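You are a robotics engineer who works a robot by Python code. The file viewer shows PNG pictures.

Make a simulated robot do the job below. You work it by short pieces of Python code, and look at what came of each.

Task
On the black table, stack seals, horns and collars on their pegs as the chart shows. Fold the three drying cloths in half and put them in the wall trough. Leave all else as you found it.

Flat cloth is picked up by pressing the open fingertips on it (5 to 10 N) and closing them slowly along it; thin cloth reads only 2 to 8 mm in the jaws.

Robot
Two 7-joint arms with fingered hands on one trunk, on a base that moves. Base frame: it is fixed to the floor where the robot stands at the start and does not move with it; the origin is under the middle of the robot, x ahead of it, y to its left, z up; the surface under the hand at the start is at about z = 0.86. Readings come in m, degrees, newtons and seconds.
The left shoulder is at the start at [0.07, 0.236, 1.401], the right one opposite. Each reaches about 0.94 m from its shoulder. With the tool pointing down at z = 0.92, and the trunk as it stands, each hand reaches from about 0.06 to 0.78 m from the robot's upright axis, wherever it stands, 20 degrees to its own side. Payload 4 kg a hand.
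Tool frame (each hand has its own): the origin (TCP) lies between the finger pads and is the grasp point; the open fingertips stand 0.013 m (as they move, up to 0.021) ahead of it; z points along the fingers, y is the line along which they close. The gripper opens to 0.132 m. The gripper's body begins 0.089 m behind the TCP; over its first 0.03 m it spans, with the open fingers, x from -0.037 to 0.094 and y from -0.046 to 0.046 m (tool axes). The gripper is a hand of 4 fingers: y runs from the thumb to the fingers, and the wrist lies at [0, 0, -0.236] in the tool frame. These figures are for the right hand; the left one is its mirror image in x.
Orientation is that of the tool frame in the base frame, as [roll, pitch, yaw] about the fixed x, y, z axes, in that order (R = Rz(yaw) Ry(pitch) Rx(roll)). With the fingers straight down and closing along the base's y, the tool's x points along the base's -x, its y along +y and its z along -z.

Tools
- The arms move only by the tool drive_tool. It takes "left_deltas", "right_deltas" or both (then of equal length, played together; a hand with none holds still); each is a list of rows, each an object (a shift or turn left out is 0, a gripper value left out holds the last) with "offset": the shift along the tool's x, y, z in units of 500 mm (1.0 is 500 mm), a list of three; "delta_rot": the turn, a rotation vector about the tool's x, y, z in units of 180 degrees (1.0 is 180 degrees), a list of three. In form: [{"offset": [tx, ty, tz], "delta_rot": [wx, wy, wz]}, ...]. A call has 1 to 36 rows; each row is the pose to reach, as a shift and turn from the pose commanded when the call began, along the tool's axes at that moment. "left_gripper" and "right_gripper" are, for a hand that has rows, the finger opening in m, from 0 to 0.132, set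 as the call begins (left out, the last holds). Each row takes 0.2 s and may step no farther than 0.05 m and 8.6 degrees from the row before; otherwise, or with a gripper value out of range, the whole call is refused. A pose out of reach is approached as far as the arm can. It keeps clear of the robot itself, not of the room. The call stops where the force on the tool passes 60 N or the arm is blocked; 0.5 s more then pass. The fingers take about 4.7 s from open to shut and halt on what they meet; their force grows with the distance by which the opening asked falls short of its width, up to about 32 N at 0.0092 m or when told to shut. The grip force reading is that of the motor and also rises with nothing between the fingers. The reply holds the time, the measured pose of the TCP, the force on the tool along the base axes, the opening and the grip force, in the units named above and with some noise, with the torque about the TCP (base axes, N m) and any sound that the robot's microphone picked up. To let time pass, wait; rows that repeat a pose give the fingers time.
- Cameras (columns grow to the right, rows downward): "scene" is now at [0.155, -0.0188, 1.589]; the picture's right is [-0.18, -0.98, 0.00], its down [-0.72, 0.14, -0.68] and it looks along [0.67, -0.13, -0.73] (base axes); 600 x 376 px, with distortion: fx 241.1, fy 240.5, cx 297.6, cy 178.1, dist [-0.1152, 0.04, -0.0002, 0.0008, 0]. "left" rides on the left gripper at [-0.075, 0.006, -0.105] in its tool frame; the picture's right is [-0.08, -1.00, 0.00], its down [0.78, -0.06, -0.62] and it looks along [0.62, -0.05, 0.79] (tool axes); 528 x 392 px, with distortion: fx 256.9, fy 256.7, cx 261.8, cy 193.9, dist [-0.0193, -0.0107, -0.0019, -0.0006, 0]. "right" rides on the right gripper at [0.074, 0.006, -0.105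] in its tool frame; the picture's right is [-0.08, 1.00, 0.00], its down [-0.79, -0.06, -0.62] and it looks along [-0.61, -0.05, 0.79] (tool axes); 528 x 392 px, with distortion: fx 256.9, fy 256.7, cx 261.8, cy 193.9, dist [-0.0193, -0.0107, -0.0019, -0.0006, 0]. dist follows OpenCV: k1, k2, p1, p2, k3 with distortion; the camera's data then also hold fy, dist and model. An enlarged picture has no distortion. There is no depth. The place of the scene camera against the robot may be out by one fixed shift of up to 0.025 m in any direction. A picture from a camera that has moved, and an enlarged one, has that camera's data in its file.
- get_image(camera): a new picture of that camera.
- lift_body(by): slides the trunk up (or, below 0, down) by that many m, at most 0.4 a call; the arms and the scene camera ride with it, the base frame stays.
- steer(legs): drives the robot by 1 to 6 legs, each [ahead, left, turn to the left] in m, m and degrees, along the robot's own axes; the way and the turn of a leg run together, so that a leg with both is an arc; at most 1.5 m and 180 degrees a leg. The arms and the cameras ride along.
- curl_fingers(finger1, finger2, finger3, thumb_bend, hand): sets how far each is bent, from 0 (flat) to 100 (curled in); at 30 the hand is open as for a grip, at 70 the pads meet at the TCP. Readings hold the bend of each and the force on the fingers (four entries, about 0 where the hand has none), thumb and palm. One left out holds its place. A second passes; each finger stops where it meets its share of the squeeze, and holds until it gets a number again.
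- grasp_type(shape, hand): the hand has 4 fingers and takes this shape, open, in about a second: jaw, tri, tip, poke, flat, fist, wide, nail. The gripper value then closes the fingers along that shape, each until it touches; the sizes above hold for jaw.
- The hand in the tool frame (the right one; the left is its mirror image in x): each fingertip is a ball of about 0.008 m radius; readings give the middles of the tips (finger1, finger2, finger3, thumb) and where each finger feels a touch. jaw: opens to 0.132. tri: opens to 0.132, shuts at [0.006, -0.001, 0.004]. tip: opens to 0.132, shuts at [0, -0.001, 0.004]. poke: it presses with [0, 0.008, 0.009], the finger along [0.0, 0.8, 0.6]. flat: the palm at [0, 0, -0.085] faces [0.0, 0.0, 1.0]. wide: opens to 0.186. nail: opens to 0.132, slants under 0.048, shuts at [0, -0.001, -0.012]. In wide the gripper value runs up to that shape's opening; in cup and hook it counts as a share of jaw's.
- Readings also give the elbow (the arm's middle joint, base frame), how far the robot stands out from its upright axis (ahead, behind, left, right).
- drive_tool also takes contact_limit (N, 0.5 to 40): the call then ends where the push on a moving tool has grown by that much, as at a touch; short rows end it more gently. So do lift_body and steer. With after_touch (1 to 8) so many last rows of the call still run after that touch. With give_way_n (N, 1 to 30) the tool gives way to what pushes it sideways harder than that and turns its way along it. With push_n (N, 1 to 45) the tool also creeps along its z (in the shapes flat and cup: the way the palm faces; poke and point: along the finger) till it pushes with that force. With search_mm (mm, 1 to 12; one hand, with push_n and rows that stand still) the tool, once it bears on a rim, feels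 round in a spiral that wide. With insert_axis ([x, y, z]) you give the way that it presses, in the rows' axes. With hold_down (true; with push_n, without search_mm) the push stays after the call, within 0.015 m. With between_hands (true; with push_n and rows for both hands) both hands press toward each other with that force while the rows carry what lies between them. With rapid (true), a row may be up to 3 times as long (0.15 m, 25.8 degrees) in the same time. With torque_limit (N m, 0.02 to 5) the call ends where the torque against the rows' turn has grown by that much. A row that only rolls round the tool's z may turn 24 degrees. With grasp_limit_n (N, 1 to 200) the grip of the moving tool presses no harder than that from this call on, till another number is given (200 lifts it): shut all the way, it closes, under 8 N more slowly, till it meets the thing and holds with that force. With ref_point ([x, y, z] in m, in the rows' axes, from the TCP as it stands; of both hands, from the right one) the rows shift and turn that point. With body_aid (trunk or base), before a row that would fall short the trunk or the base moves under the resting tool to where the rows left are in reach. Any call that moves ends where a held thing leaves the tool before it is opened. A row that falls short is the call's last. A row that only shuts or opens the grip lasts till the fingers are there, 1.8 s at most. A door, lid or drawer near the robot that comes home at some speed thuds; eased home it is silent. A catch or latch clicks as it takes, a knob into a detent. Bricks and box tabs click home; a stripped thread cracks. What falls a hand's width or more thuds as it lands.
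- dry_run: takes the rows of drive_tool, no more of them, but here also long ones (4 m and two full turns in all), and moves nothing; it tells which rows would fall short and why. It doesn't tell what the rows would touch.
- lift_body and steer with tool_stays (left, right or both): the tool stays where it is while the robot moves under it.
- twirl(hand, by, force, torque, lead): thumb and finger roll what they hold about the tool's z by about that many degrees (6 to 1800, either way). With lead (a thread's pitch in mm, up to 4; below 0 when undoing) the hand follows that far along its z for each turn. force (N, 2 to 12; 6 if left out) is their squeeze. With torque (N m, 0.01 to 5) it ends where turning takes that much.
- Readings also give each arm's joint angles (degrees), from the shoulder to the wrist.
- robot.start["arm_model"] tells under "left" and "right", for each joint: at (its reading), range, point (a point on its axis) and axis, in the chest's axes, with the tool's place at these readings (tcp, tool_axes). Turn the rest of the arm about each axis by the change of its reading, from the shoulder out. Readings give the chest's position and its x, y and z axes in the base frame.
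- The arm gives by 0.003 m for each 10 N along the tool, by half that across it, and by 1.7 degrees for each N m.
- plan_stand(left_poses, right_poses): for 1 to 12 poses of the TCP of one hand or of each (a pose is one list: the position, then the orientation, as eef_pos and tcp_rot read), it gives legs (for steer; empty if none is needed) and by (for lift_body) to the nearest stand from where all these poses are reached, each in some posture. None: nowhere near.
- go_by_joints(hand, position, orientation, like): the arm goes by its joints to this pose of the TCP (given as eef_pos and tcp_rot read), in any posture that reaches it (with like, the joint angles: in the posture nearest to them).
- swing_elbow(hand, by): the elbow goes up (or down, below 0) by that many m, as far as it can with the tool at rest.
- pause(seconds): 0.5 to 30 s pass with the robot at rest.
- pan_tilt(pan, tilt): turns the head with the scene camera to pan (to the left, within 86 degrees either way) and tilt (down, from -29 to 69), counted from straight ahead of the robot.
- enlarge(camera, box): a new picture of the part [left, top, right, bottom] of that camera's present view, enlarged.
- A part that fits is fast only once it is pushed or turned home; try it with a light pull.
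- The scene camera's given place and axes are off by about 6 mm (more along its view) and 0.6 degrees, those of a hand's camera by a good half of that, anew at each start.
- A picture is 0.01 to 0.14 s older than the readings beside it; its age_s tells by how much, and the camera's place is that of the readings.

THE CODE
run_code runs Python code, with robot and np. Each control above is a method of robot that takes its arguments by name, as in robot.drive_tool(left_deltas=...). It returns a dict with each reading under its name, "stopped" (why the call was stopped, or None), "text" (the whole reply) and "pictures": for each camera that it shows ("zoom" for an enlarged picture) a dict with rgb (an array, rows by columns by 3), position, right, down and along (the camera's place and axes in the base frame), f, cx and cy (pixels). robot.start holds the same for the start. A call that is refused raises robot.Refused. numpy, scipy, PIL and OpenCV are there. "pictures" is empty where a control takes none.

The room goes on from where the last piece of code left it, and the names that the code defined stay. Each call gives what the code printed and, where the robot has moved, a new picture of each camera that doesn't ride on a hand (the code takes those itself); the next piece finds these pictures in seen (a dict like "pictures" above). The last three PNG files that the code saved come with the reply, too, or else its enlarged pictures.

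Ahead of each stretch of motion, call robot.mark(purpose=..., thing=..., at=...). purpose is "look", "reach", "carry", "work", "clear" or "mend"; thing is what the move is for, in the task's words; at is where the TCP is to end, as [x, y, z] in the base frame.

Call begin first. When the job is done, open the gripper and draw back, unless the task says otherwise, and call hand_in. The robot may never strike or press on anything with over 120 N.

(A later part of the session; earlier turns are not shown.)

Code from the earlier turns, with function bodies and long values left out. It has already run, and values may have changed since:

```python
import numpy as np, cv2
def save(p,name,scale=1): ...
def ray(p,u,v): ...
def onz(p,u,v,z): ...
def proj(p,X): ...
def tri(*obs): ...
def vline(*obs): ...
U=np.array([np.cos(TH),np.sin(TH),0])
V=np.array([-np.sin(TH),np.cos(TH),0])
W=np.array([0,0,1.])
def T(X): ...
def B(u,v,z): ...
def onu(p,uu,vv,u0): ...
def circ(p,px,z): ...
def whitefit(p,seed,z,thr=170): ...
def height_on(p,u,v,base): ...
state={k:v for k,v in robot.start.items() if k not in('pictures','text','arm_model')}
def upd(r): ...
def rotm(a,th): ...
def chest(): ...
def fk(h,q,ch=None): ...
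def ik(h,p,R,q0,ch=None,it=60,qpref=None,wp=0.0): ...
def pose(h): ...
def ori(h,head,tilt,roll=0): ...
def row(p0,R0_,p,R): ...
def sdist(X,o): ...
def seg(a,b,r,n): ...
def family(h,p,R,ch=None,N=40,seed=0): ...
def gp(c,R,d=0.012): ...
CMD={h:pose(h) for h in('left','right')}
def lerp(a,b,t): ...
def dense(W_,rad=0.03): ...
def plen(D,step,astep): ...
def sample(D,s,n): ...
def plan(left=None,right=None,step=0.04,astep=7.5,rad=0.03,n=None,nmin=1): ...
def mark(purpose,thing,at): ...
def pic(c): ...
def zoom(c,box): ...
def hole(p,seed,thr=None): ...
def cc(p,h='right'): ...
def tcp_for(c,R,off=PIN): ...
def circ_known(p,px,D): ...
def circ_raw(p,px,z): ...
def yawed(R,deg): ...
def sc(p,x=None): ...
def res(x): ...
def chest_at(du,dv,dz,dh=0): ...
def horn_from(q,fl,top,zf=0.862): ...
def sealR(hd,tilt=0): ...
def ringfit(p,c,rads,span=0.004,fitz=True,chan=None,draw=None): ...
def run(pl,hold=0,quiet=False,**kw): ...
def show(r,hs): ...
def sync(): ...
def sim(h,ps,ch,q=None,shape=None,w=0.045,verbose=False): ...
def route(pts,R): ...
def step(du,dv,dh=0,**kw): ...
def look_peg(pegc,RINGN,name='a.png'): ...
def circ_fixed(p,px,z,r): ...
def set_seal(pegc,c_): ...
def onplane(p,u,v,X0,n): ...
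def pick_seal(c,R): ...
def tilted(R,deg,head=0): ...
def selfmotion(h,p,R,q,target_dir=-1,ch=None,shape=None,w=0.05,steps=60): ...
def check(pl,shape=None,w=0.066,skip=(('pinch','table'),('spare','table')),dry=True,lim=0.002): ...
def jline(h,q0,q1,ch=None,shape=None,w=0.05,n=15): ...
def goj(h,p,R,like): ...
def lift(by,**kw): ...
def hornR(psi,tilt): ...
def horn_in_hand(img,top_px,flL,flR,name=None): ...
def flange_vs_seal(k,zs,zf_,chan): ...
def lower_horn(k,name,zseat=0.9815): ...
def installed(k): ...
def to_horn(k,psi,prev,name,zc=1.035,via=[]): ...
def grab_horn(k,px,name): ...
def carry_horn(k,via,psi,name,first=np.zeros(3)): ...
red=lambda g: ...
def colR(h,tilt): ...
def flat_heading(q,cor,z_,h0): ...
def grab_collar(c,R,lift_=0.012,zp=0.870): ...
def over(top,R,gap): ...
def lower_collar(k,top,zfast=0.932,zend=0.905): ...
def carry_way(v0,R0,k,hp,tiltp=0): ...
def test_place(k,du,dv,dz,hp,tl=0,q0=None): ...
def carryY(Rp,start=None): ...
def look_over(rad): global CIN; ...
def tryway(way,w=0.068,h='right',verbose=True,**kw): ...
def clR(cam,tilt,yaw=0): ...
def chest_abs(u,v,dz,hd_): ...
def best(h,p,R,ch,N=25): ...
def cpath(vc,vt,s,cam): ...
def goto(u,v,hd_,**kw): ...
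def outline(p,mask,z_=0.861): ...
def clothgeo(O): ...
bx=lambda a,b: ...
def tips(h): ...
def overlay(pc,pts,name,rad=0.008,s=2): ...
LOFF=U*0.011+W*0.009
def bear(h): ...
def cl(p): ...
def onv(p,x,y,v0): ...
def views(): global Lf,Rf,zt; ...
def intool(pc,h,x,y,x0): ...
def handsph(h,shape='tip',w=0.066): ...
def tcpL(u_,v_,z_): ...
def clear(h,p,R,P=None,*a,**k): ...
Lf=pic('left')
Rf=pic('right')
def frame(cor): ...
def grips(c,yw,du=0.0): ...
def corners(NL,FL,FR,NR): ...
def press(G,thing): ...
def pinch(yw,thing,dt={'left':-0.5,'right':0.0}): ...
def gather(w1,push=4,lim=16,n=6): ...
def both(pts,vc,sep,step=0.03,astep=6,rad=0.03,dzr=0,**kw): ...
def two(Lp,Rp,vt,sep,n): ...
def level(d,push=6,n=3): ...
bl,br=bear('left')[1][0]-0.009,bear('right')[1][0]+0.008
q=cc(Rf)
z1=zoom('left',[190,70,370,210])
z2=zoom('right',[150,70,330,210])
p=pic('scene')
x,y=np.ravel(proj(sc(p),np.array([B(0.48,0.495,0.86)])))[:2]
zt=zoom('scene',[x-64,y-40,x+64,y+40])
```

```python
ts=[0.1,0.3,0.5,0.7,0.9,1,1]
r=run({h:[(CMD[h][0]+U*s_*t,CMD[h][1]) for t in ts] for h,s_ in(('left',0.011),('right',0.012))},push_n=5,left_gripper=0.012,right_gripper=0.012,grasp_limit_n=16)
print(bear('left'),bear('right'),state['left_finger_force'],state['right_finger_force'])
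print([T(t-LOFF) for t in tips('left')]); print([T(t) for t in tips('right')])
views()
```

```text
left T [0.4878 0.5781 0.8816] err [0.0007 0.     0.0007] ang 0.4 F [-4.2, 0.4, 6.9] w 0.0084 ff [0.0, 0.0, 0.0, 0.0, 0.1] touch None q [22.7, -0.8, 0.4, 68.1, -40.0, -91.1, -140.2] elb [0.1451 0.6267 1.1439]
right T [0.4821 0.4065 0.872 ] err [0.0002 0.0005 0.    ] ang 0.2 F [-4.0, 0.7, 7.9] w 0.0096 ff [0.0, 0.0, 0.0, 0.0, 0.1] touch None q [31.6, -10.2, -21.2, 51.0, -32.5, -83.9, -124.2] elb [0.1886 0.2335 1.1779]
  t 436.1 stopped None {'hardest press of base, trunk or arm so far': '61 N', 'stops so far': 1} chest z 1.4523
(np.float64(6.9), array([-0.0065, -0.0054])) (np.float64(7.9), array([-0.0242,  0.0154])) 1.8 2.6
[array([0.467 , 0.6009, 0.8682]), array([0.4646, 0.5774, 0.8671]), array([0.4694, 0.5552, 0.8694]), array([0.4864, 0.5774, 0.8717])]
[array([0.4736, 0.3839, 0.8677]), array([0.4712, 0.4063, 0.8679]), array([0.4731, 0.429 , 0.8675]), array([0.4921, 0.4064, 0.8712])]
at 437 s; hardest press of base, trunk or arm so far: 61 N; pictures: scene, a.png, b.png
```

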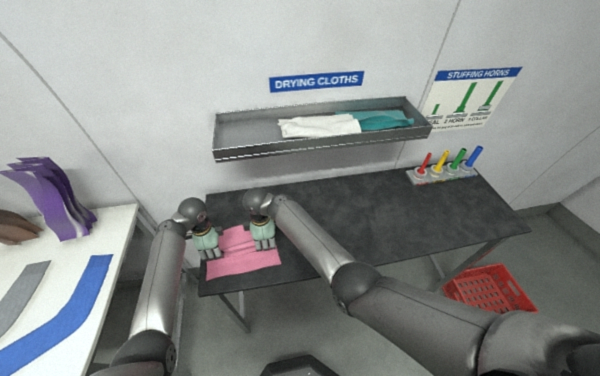

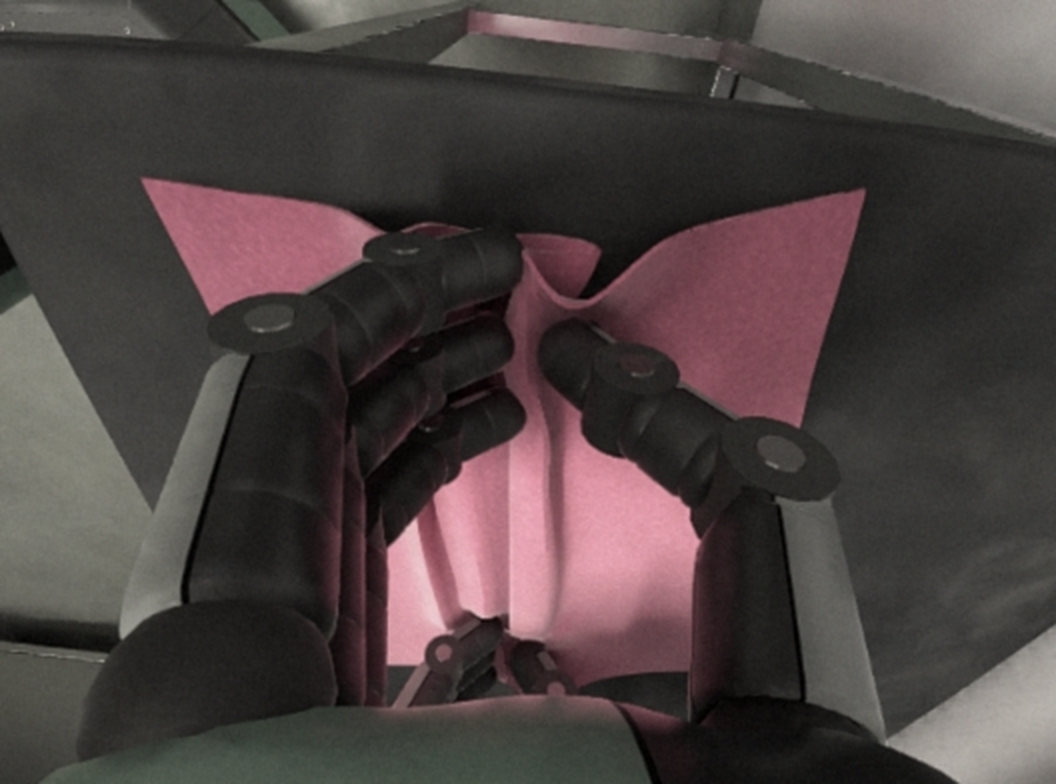

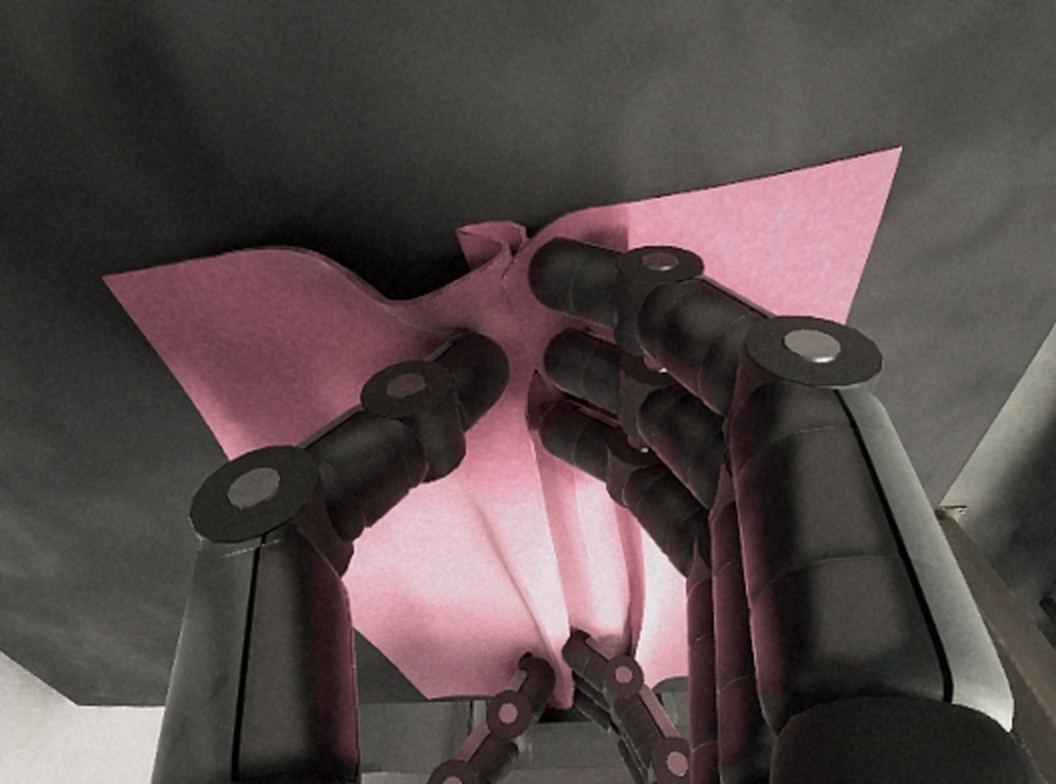

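```python
print(np.round(corners((141,178),(865,188),(103,277),(902,147)),4))
z1=zoom('left',[190,90,340,230]); save(z1,'a.png',2)
z2=zoom('right',[180,90,330,230]); save(z2,'b.png',2)
zt=zoom('scene',[x-48,y-30,x+48,y+30]); save(zt,'c.png',2)
print(state['left_fingertips'],state['left_bend']); print(state['right_fingertips'],state['right_bend'])
```

```text
[[0.5509 0.6244]
 [0.5799 0.3783]
 [0.4031 0.3642]
 [0.389  0.6134]]
[[-0.0229, 0.0097, 0.0043], [0.0006, 0.0122, 0.0055], [0.0228, 0.0075, 0.0033], [0.0007, -0.0096, 0.0009]] [69.0, 68.0, 71.0, 68.0]
[[0.0225, 0.0085, 0.0044], [0.0001, 0.0109, 0.0043], [-0.0226, 0.0089, 0.0047], [0.0001, -0.01, 0.0006]] [70.0, 68.0, 70.0, 68.0]
at 437 s; hardest press of base, trunk or arm so far: 61 N; pictures: a.png, b.png, c.png
```

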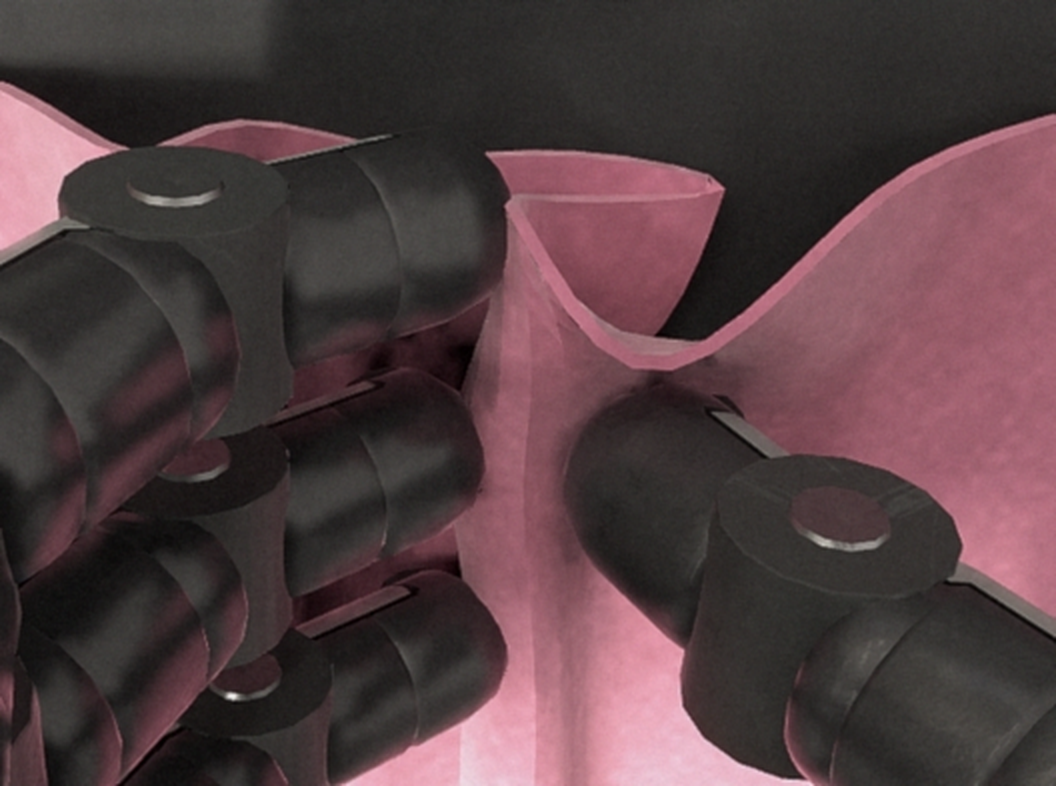

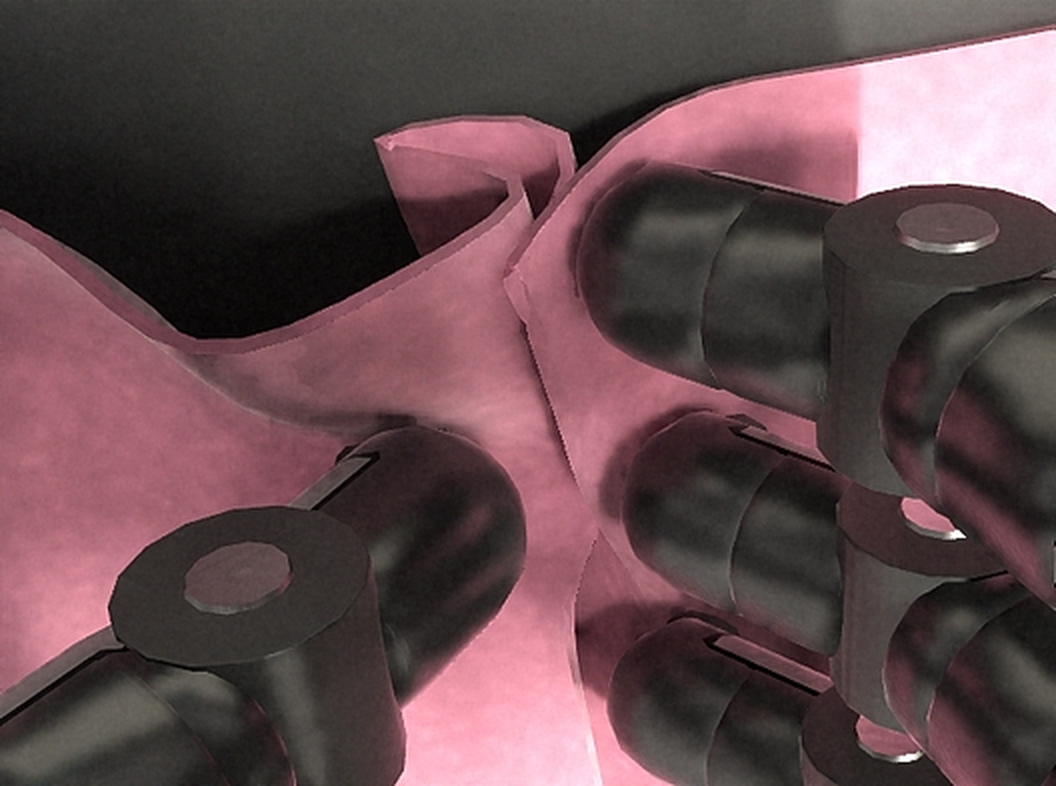

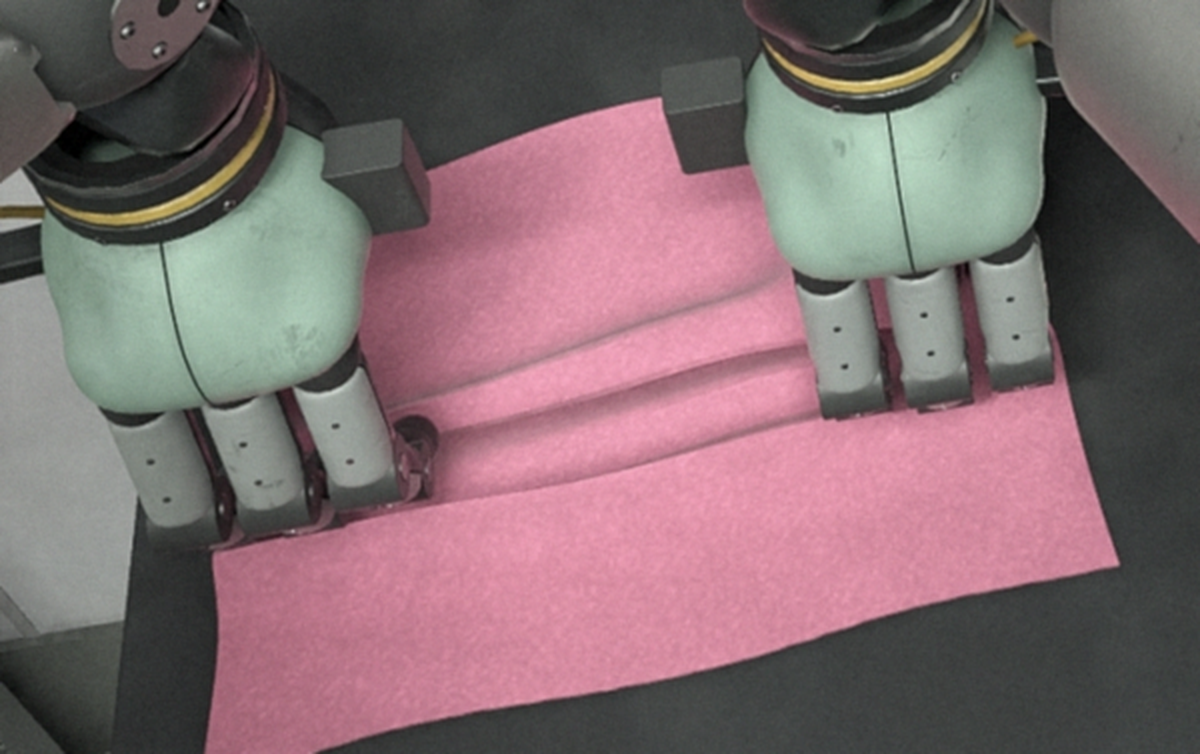

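```python
mark('mend','pink drying cloth',CMD['right'][0]+U*0.007)
ts=list(np.linspace(0,1,12)[1:])+[1,1]
r=run({h:[(CMD[h][0]+U*s_*t,CMD[h][1]) for t in ts] for h,s_ in(('left',0.009),('right',0.007))},push_n=6,left_gripper=0.082,right_gripper=0.082)
print(bear('left'),bear('right'))
print([T(t-LOFF) for t in tips('left')]); print([T(t) for t in tips('right')])
views()
zt=zoom('scene',[x-64,y-40,x+64,y+40]); save(zt,'c.png',2)
```

```text
left T [0.4968 0.5782 0.8823] err [-0.      0.0001  0.0007] ang 0.1 F [-4.6, -0.5, 5.8] w 0.0514 ff [0.0, 0.0, 0.1, 0.0, 0.0] touch None q [24.4, -0.5, -0.2, 66.0, -39.6, -90.4, -140.1] elb [0.1537 0.629  1.149 ]
right T [0.4887 0.4058 0.8725] err [-0.0004 -0.0007  0.0005] ang 0.1 F [-2.9, 0.7, 3.9] w 0.053 ff [0.0, 0.1, 0.1, 0.0, 0.0] touch None q [32.9, -10.3, -21.2, 49.4, -32.2, -83.2, -124.5] elb [0.1934 0.2345 1.183 ]
  t 441.0 stopped None {'hardest press of base, trunk or arm so far': '61 N', 'stops so far': 1} chest z 1.4519
(np.float64(5.8), array([0.0031, 0.0022])) (np.float64(3.9), array([-0.0466,  0.0315]))
[array([0.4449, 0.6015, 0.8683]), array([0.4499, 0.578 , 0.868 ]), array([0.4497, 0.5545, 0.8681]), array([0.5149, 0.5784, 0.8699])]
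[array([0.4495, 0.3825, 0.8673]), array([0.4511, 0.4058, 0.8683]), array([0.45  , 0.4289, 0.8686]), array([0.5194, 0.4064, 0.8689])]
at 441 s; hardest press of base, trunk or arm so far: 61 N; pictures: scene, a.png, b.png, c.png
```

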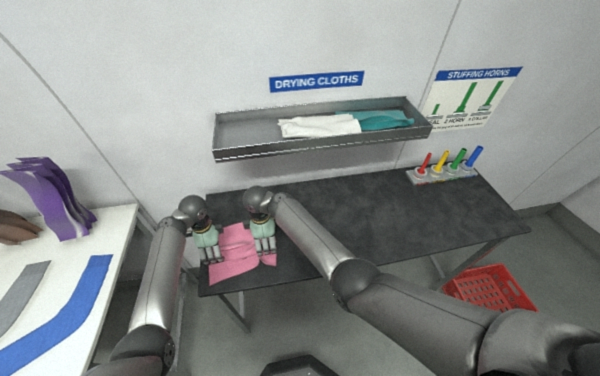

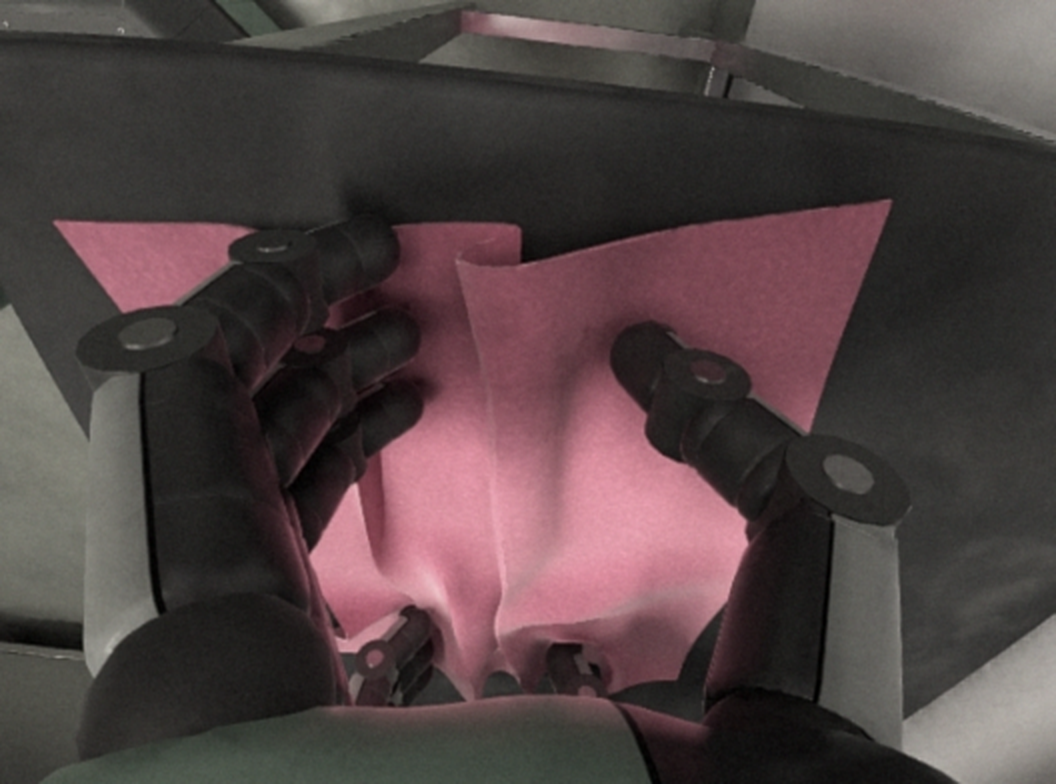

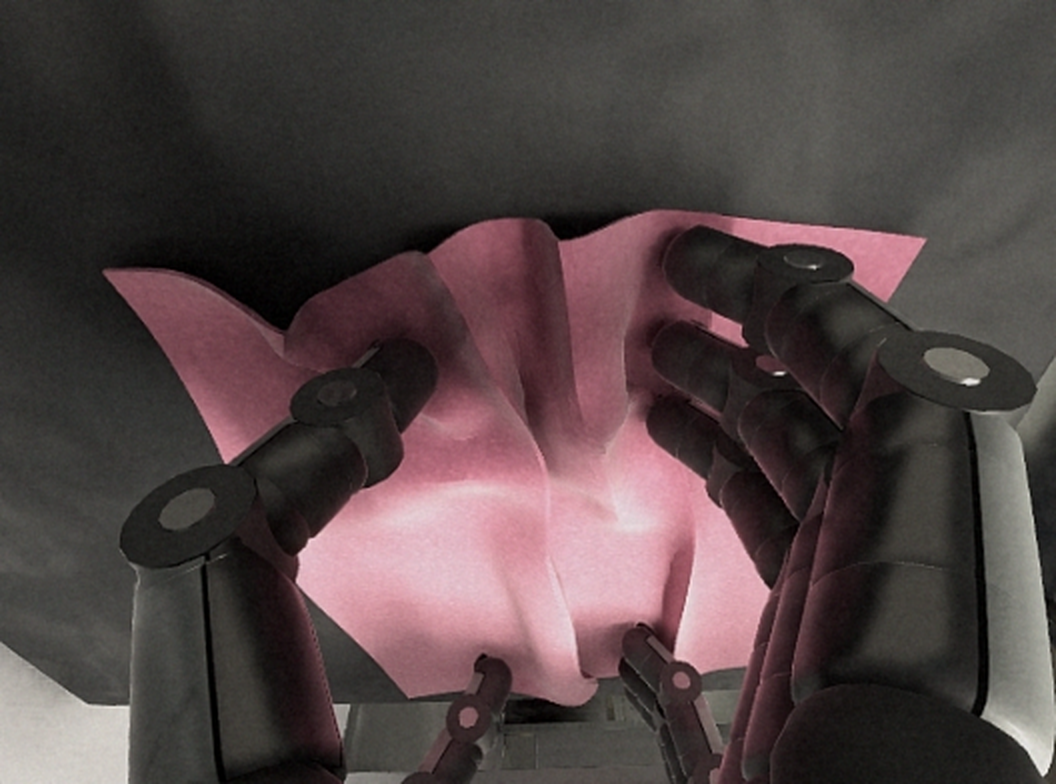

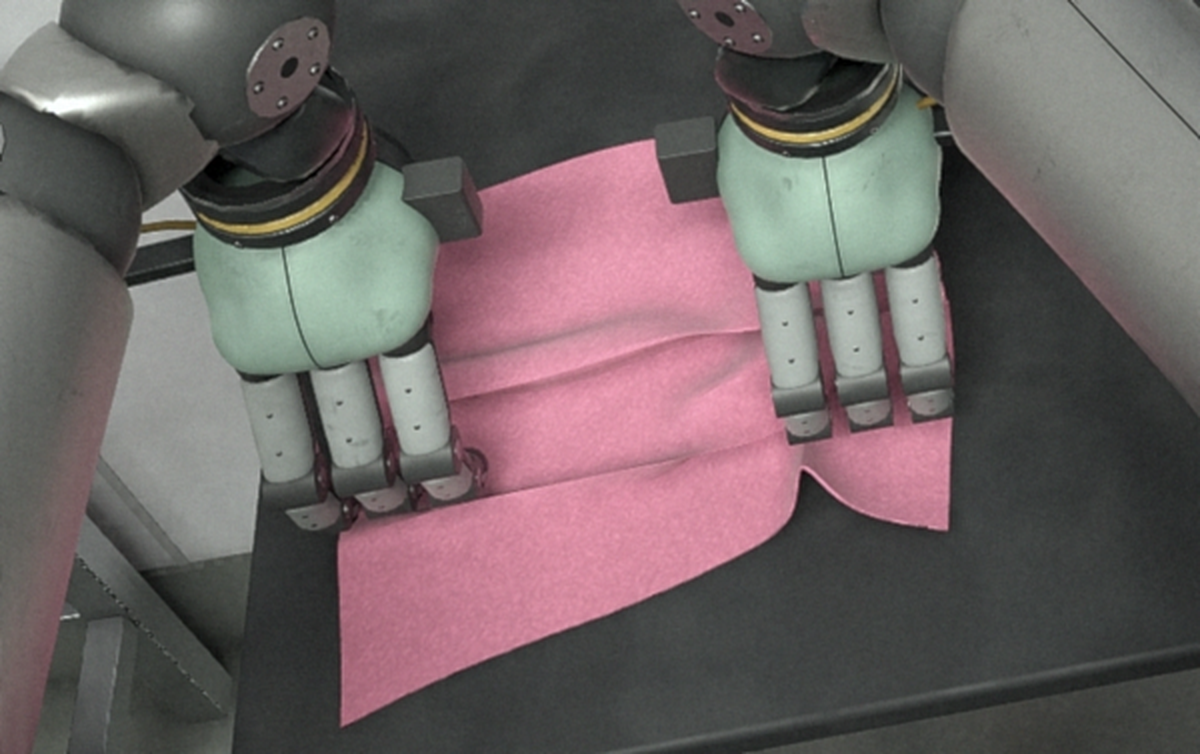

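```python
r=run({h:[(CMD[h][0]+W*dz,CMD[h][1]) for dz in (0.008,0.02,0.03,0.03)] for h in('left','right')},left_gripper=0.082,right_gripper=0.082,grasp_limit_n=200)
views()
zt=zoom('scene',[x-64,y-40,x+64,y+40]); save(zt,'c.png',2)
```

```text
left T [0.4975 0.5788 0.9095] err [ 0.0007  0.0006 -0.0028] ang 0.1 F [-0.4, 0.4, -0.2] w 0.0799 ff [0.1, 0.0, 0.1, 0.0, 0.0] touch None q [23.8, -3.0, 3.9, 71.1, -42.1, -96.1, -140.4] elb [0.1509 0.6154 1.148 ]
right T [0.4902 0.4051 0.9004] err [ 0.0015 -0.0007 -0.0021] ang 0.2 F [0.2, -0.7, -0.8] w 0.0794 ff [0.0, 0.0, 0.0, 0.1, 0.0] touch None q [31.2, -11.0, -18.1, 56.0, -35.3, -89.2, -123.3] elb [0.1859 0.2371 1.178 ]
  t 442.6 stopped None {'hardest press of base, trunk or arm so far': '61 N', 'stops so far': 1} chest z 1.452
at 443 s; hardest press of base, trunk or arm so far: 61 N; pictures: scene, a.png, b.png, c.png
```

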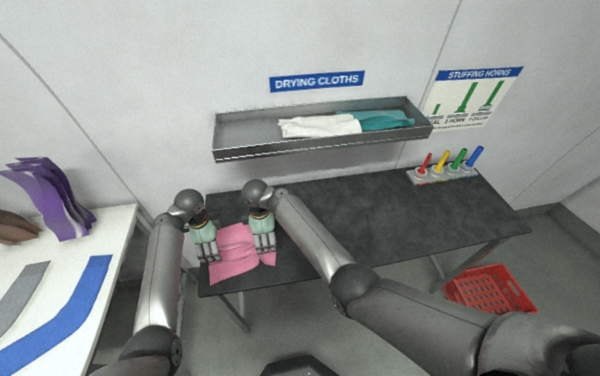

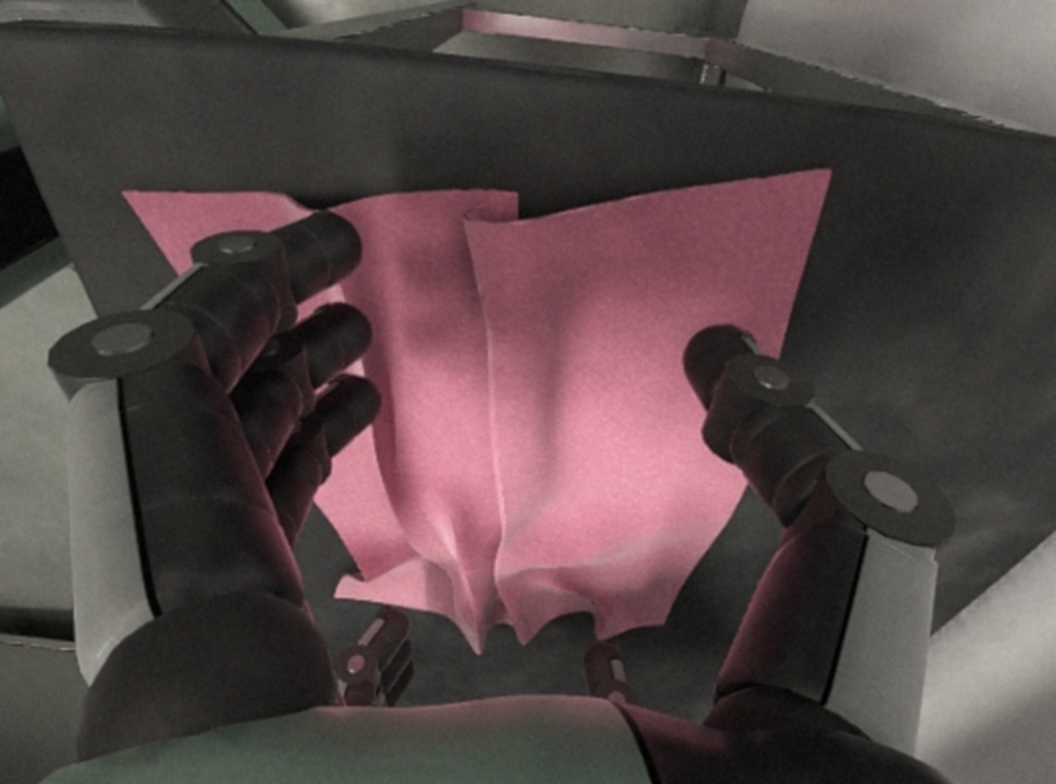

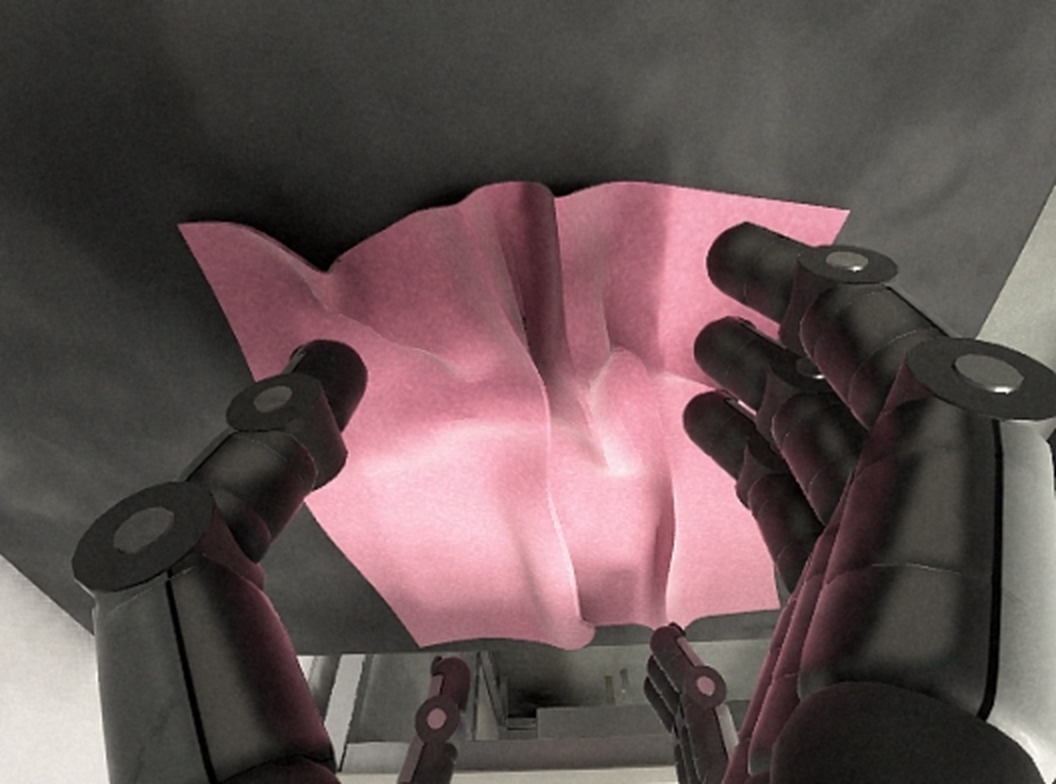

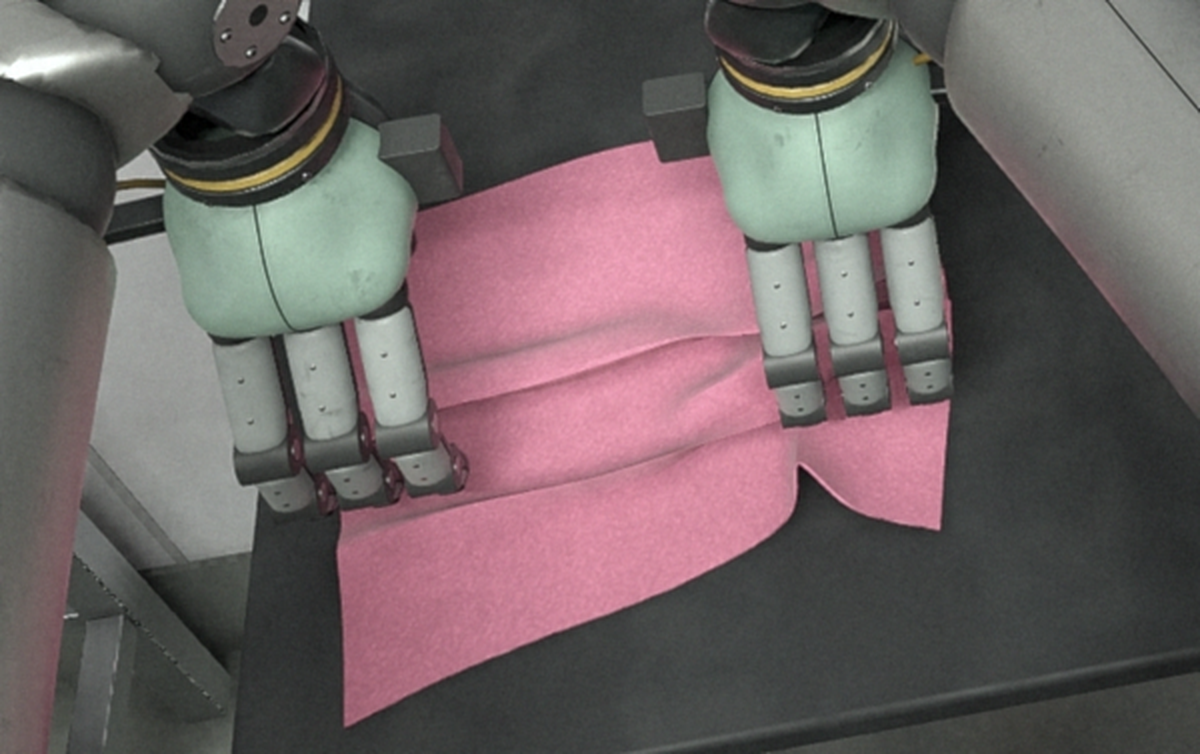

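```python
cor=corners((121,191),(831,168),(177,225),(851,211)); print(np.round(cor,4))
q=cl(Lf); print('table near-left?',T(onz(q,30/2,30/2,0.858)),T(onz(q,30/2,110/2,0.858)))
q=cc(Rf); print('table near edge',T(onz(q,1040/2,205/2,0.858)),T(onz(q,985/2,320/2,0.858)))
def fpose(h,u_,v_,dz,t_):
    R=clR('out',t_); return (B(u_,v_,0.868+dz)-R@np.array([0,0.048,0.0055])+(LOFF if h=='left' else 0),R)
for t_ in (24,28,32):
    pl=plan(left=[fpose('left',0.50,0.58,0.04,t_*0.6),fpose('left',0.54,0.58,0.015,t_),fpose('left',0.54,0.58,0,t_),fpose('left',0.578,0.585,0,t_)],right=[fpose('right',0.50,0.415,0.04,t_*0.6),fpose('right',0.545,0.42,0.015,t_),fpose('right',0.545,0.42,0,t_),fpose('right',0.583,0.405,0,t_)],step=0.02,astep=5,rad=0.005)
    print(t_,check(pl,w=0.041))
```

```text
[[0.5672 0.6223]
 [0.5842 0.3757]
 [0.3999 0.3866]
 [0.3721 0.6002]]
table near-left? [0.3616 0.6383 0.858 ] [0.3535 0.6197 0.858 ]
table near edge [0.3431 0.3891 0.858 ] [0.3421 0.427  0.858 ]
left 10 rows; ikerr 0.000 q [  34.    9.  -22.   56.  -25.  -60. -138.] margins [ 91.  21. 125.  54.  42.  21.  32.] elbow [0.1983 0.6773 1.1822] [(0.07, 9, 'fore', 'tL'), (0.07, 9, 'fore', 'tfloor'), (0.07, 9, 'wrist', 'tL'), (0.07, 9, 'wrist', 'tfloor'), (0.071, 9, 'fore', 'tlip')]
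right 10 rows; ikerr 0.000 q [  45.   -7.  -44.   36.  -17.  -55. -122.] margins [ 98.  13. 101.  34.  50.  28.  49.] elbow [0.2441 0.2245 1.2278] [(0.035, 9, 'fore', 'tfloor'), (0.036, 9, 'wrist', 'tfloor'), (0.037, 9, 'fore', 'tlip'), (0.037, 9, 'wrist', 'tlip'), (0.059, 3, 'body', 'tfloor')]
['every row is in reach']
24 True
left 10 rows; ikerr 0.000 q [  31.   12.  -25.   61.  -22.  -57. -137.] margins [ 90.  21. 122.  59.  42.  22.  32.] elbow [0.1833 0.6897 1.1732] [(0.079, 0, 'fore', 'tL'), (0.079, 0, 'fore', 'tfloor'), (0.079, 0, 'wrist', 'tL'), (0.079, 0, 'wrist', 'tfloor'), (0.08, 0, 'fore', 'tlip')]
right 10 rows; ikerr 0.000 q [  43.   -3.  -49.   43.  -16.  -55. -118.] margins [98. 13. 96. 41. 50. 28. 49.] elbow [0.235  0.2063 1.2135] [(0.05, 0, 'fore', 'tfloor'), (0.05, 0, 'wrist', 'tfloor'), (0.051, 9, 'fore', 'tlip'), (0.052, 0, 'wrist', 'tlip'), (0.066, 2, 'body', 'tfloor')]
['every row is in reach']
28 True
left 11 rows; ikerr 0.000 q [  29.   14.  -28.   65.  -19.  -54. -136.] margins [ 88.  21. 119.  63.  42.  22.  32.] elbow [0.1697 0.7024 1.1667] [(0.08, 0, 'fore', 'tL'), (0.08, 0, 'fore', 'tfloor'), (0.08, 0, 'wrist', 'tL'), (0.08, 0, 'wrist', 'tfloor'), (0.081, 0, 'fore', 'tlip')]
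right 11 rows; ikerr 0.000 q [  42.   -0.  -54.   49.  -13.  -54. -115.] margins [97. 13. 90. 47. 50. 28. 49.] elbow [0.2287 0.1901 1.2046] [(0.051, 0, 'fore', 'tfloor'), (0.051, 0, 'wrist', 'tfloor'), (0.053, 0, 'fore', 'tlip'), (0.053, 0, 'wrist', 'tlip'), (0.07, 0, 'body', 'tfloor')]
['every row is in reach']
32 True
at 443 s; hardest press of base, trunk or arm so far: 61 N; pictures: scene
```

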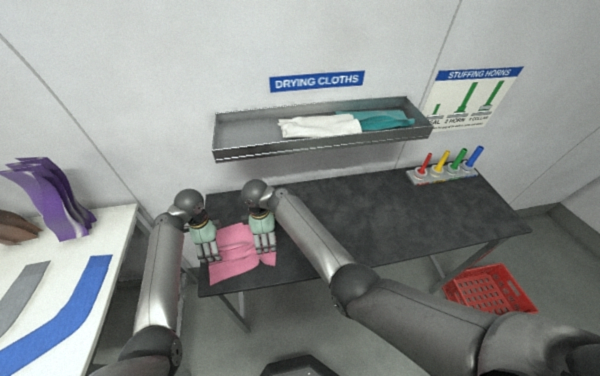

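```python
t_=23
pl=plan(left=[fpose('left',0.50,0.58,0.04,14),fpose('left',0.54,0.582,0.022,t_),fpose('left',0.541,0.582,0.003,t_)],right=[fpose('right',0.51,0.41,0.04,14),fpose('right',0.556,0.413,0.022,t_),fpose('right',0.557,0.413,0.003,t_)],step=0.025,astep=6,rad=0.012)
assert check(pl,w=0.041)
mark('mend','pink drying cloth',fpose('right',0.591,0.411,0,t_)[0])
r=run(pl,quiet=True)
r=run({h:[CMD[h]]*3 for h in('left','right')},push_n=4,quiet=True); print(bear('left'),bear('right'))
print([T(t-LOFF) for t in tips('left')]); print([T(t) for t in tips('right')])
pl=plan(left=[(CMD['left'][0]+U*0.046,CMD['left'][1])],right=[(CMD['right'][0]+U*0.035-V*0.002,CMD['right'][1])],n=8)
assert check(pl,w=0.041)
r=run(pl,push_n=4)
print([T(t-LOFF) for t in tips('left')]); print([T(t) for t in tips('right')])
views()
zt=zoom('scene',[x-64,y-40,x+64,y+40]); save(zt,'c.png',2)
```

```text
left 7 rows; ikerr 0.000 q [  27.   10.  -19.   67.  -28.  -65. -136.] margins [ 91.  21. 128.  65.  42.  22.  32.] elbow [0.1662 0.6849 1.1607] [(0.075, 2, 'fore', 'tL'), (0.075, 2, 'fore', 'tfloor'), (0.075, 2, 'wrist', 'tL'), (0.075, 2, 'wrist', 'tfloor'), (0.076, 2, 'fore', 'tlip')]
right 7 rows; ikerr 0.000 q [  41.   -5.  -44.   46.  -18.  -61. -121.] margins [ 99.  13. 103.  44.  50.  29.  49.] elbow [0.2269 0.2121 1.2064] [(0.038, 3, 'fore', 'tfloor'), (0.038, 3, 'wrist', 'tfloor'), (0.04, 3, 'fore', 'tlip'), (0.04, 3, 'wrist', 'tlip'), (0.049, 3, 'body', 'tfloor')]
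['every row is in reach']
(np.float64(1.8), array([-0.0055, -0.0009])) (np.float64(2.3), array([-0.0759, -0.0209]))
[array([0.5417, 0.6036, 0.8684]), array([0.5412, 0.5813, 0.8688]), array([0.5418, 0.5592, 0.8679]), array([0.6316, 0.5822, 0.9081])]
[array([0.5567, 0.3916, 0.8669]), array([0.5572, 0.4146, 0.8679]), array([0.556 , 0.437 , 0.8687]), array([0.6486, 0.4137, 0.9078])]
left 8 rows; ikerr 0.000 q [  37.    8.  -22.   50.  -25.  -59. -139.] margins [ 95.  31. 125.  48.  56.  51.  33.] elbow [0.2144 0.669  1.195 ] [(0.06, 7, 'fore', 'tL'), (0.06, 7, 'fore', 'tfloor'), (0.06, 7, 'wrist', 'tL'), (0.06, 7, 'wrist', 'tfloor'), (0.061, 7, 'fore', 'tlip')]
right 8 rows; ikerr 0.000 q [  51.  -12.  -42.   23.  -16.  -50. -125.] margins [108.  11. 103.  21.  65.  56.  47.] elbow [0.2583 0.2533 1.2571] [(0.026, 7, 'fore', 'tfloor'), (0.027, 7, 'fore', 'tlip'), (0.027, 7, 'wrist', 'tfloor'), (0.028, 7, 'wrist', 'tlip'), (0.057, 6, 'body', 'tfloor')]
['every row is in reach']
left T [0.6412 0.5821 0.902 ] err [-0.0002  0.0005  0.0007] ang 0.2 F [-1.6, 0.3, 1.6] w 0.0826 ff [0.0, 0.0, 0.1, 0.0, 0.0] touch None q [36.7, 8.5, -22.0, 52.2, -26.3, -59.3, -137.7] elb [0.2118 0.6716 1.1931]
right T [0.6347 0.4131 0.8915] err [-0.0003  0.001   0.    ] ang 0.2 F [-1.9, 0.3, 2.3] w 0.0823 ff [0.0, 0.0, 0.0, 0.0, 0.0] touch None q [49.1, -10.3, -42.7, 27.3, -17.2, -52.2, -123.0] elb [0.2556 0.244  1.249 ]
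  t 448.3 stopped None {'hardest press of base, trunk or arm so far': '61 N', 'stops so far': 1} chest z 1.452
[array([0.5874, 0.6041, 0.8692]), array([0.587 , 0.5818, 0.8696]), array([0.5851, 0.5589, 0.8685]), array([0.6775, 0.5827, 0.9087])]
[array([0.5905, 0.3893, 0.8675]), array([0.5918, 0.4137, 0.868 ]), array([0.5907, 0.4361, 0.8689]), array([0.6833, 0.4127, 0.9076])]
at 448 s; hardest press of base, trunk or arm so far: 61 N; pictures: scene, a.png, b.png, c.png
```

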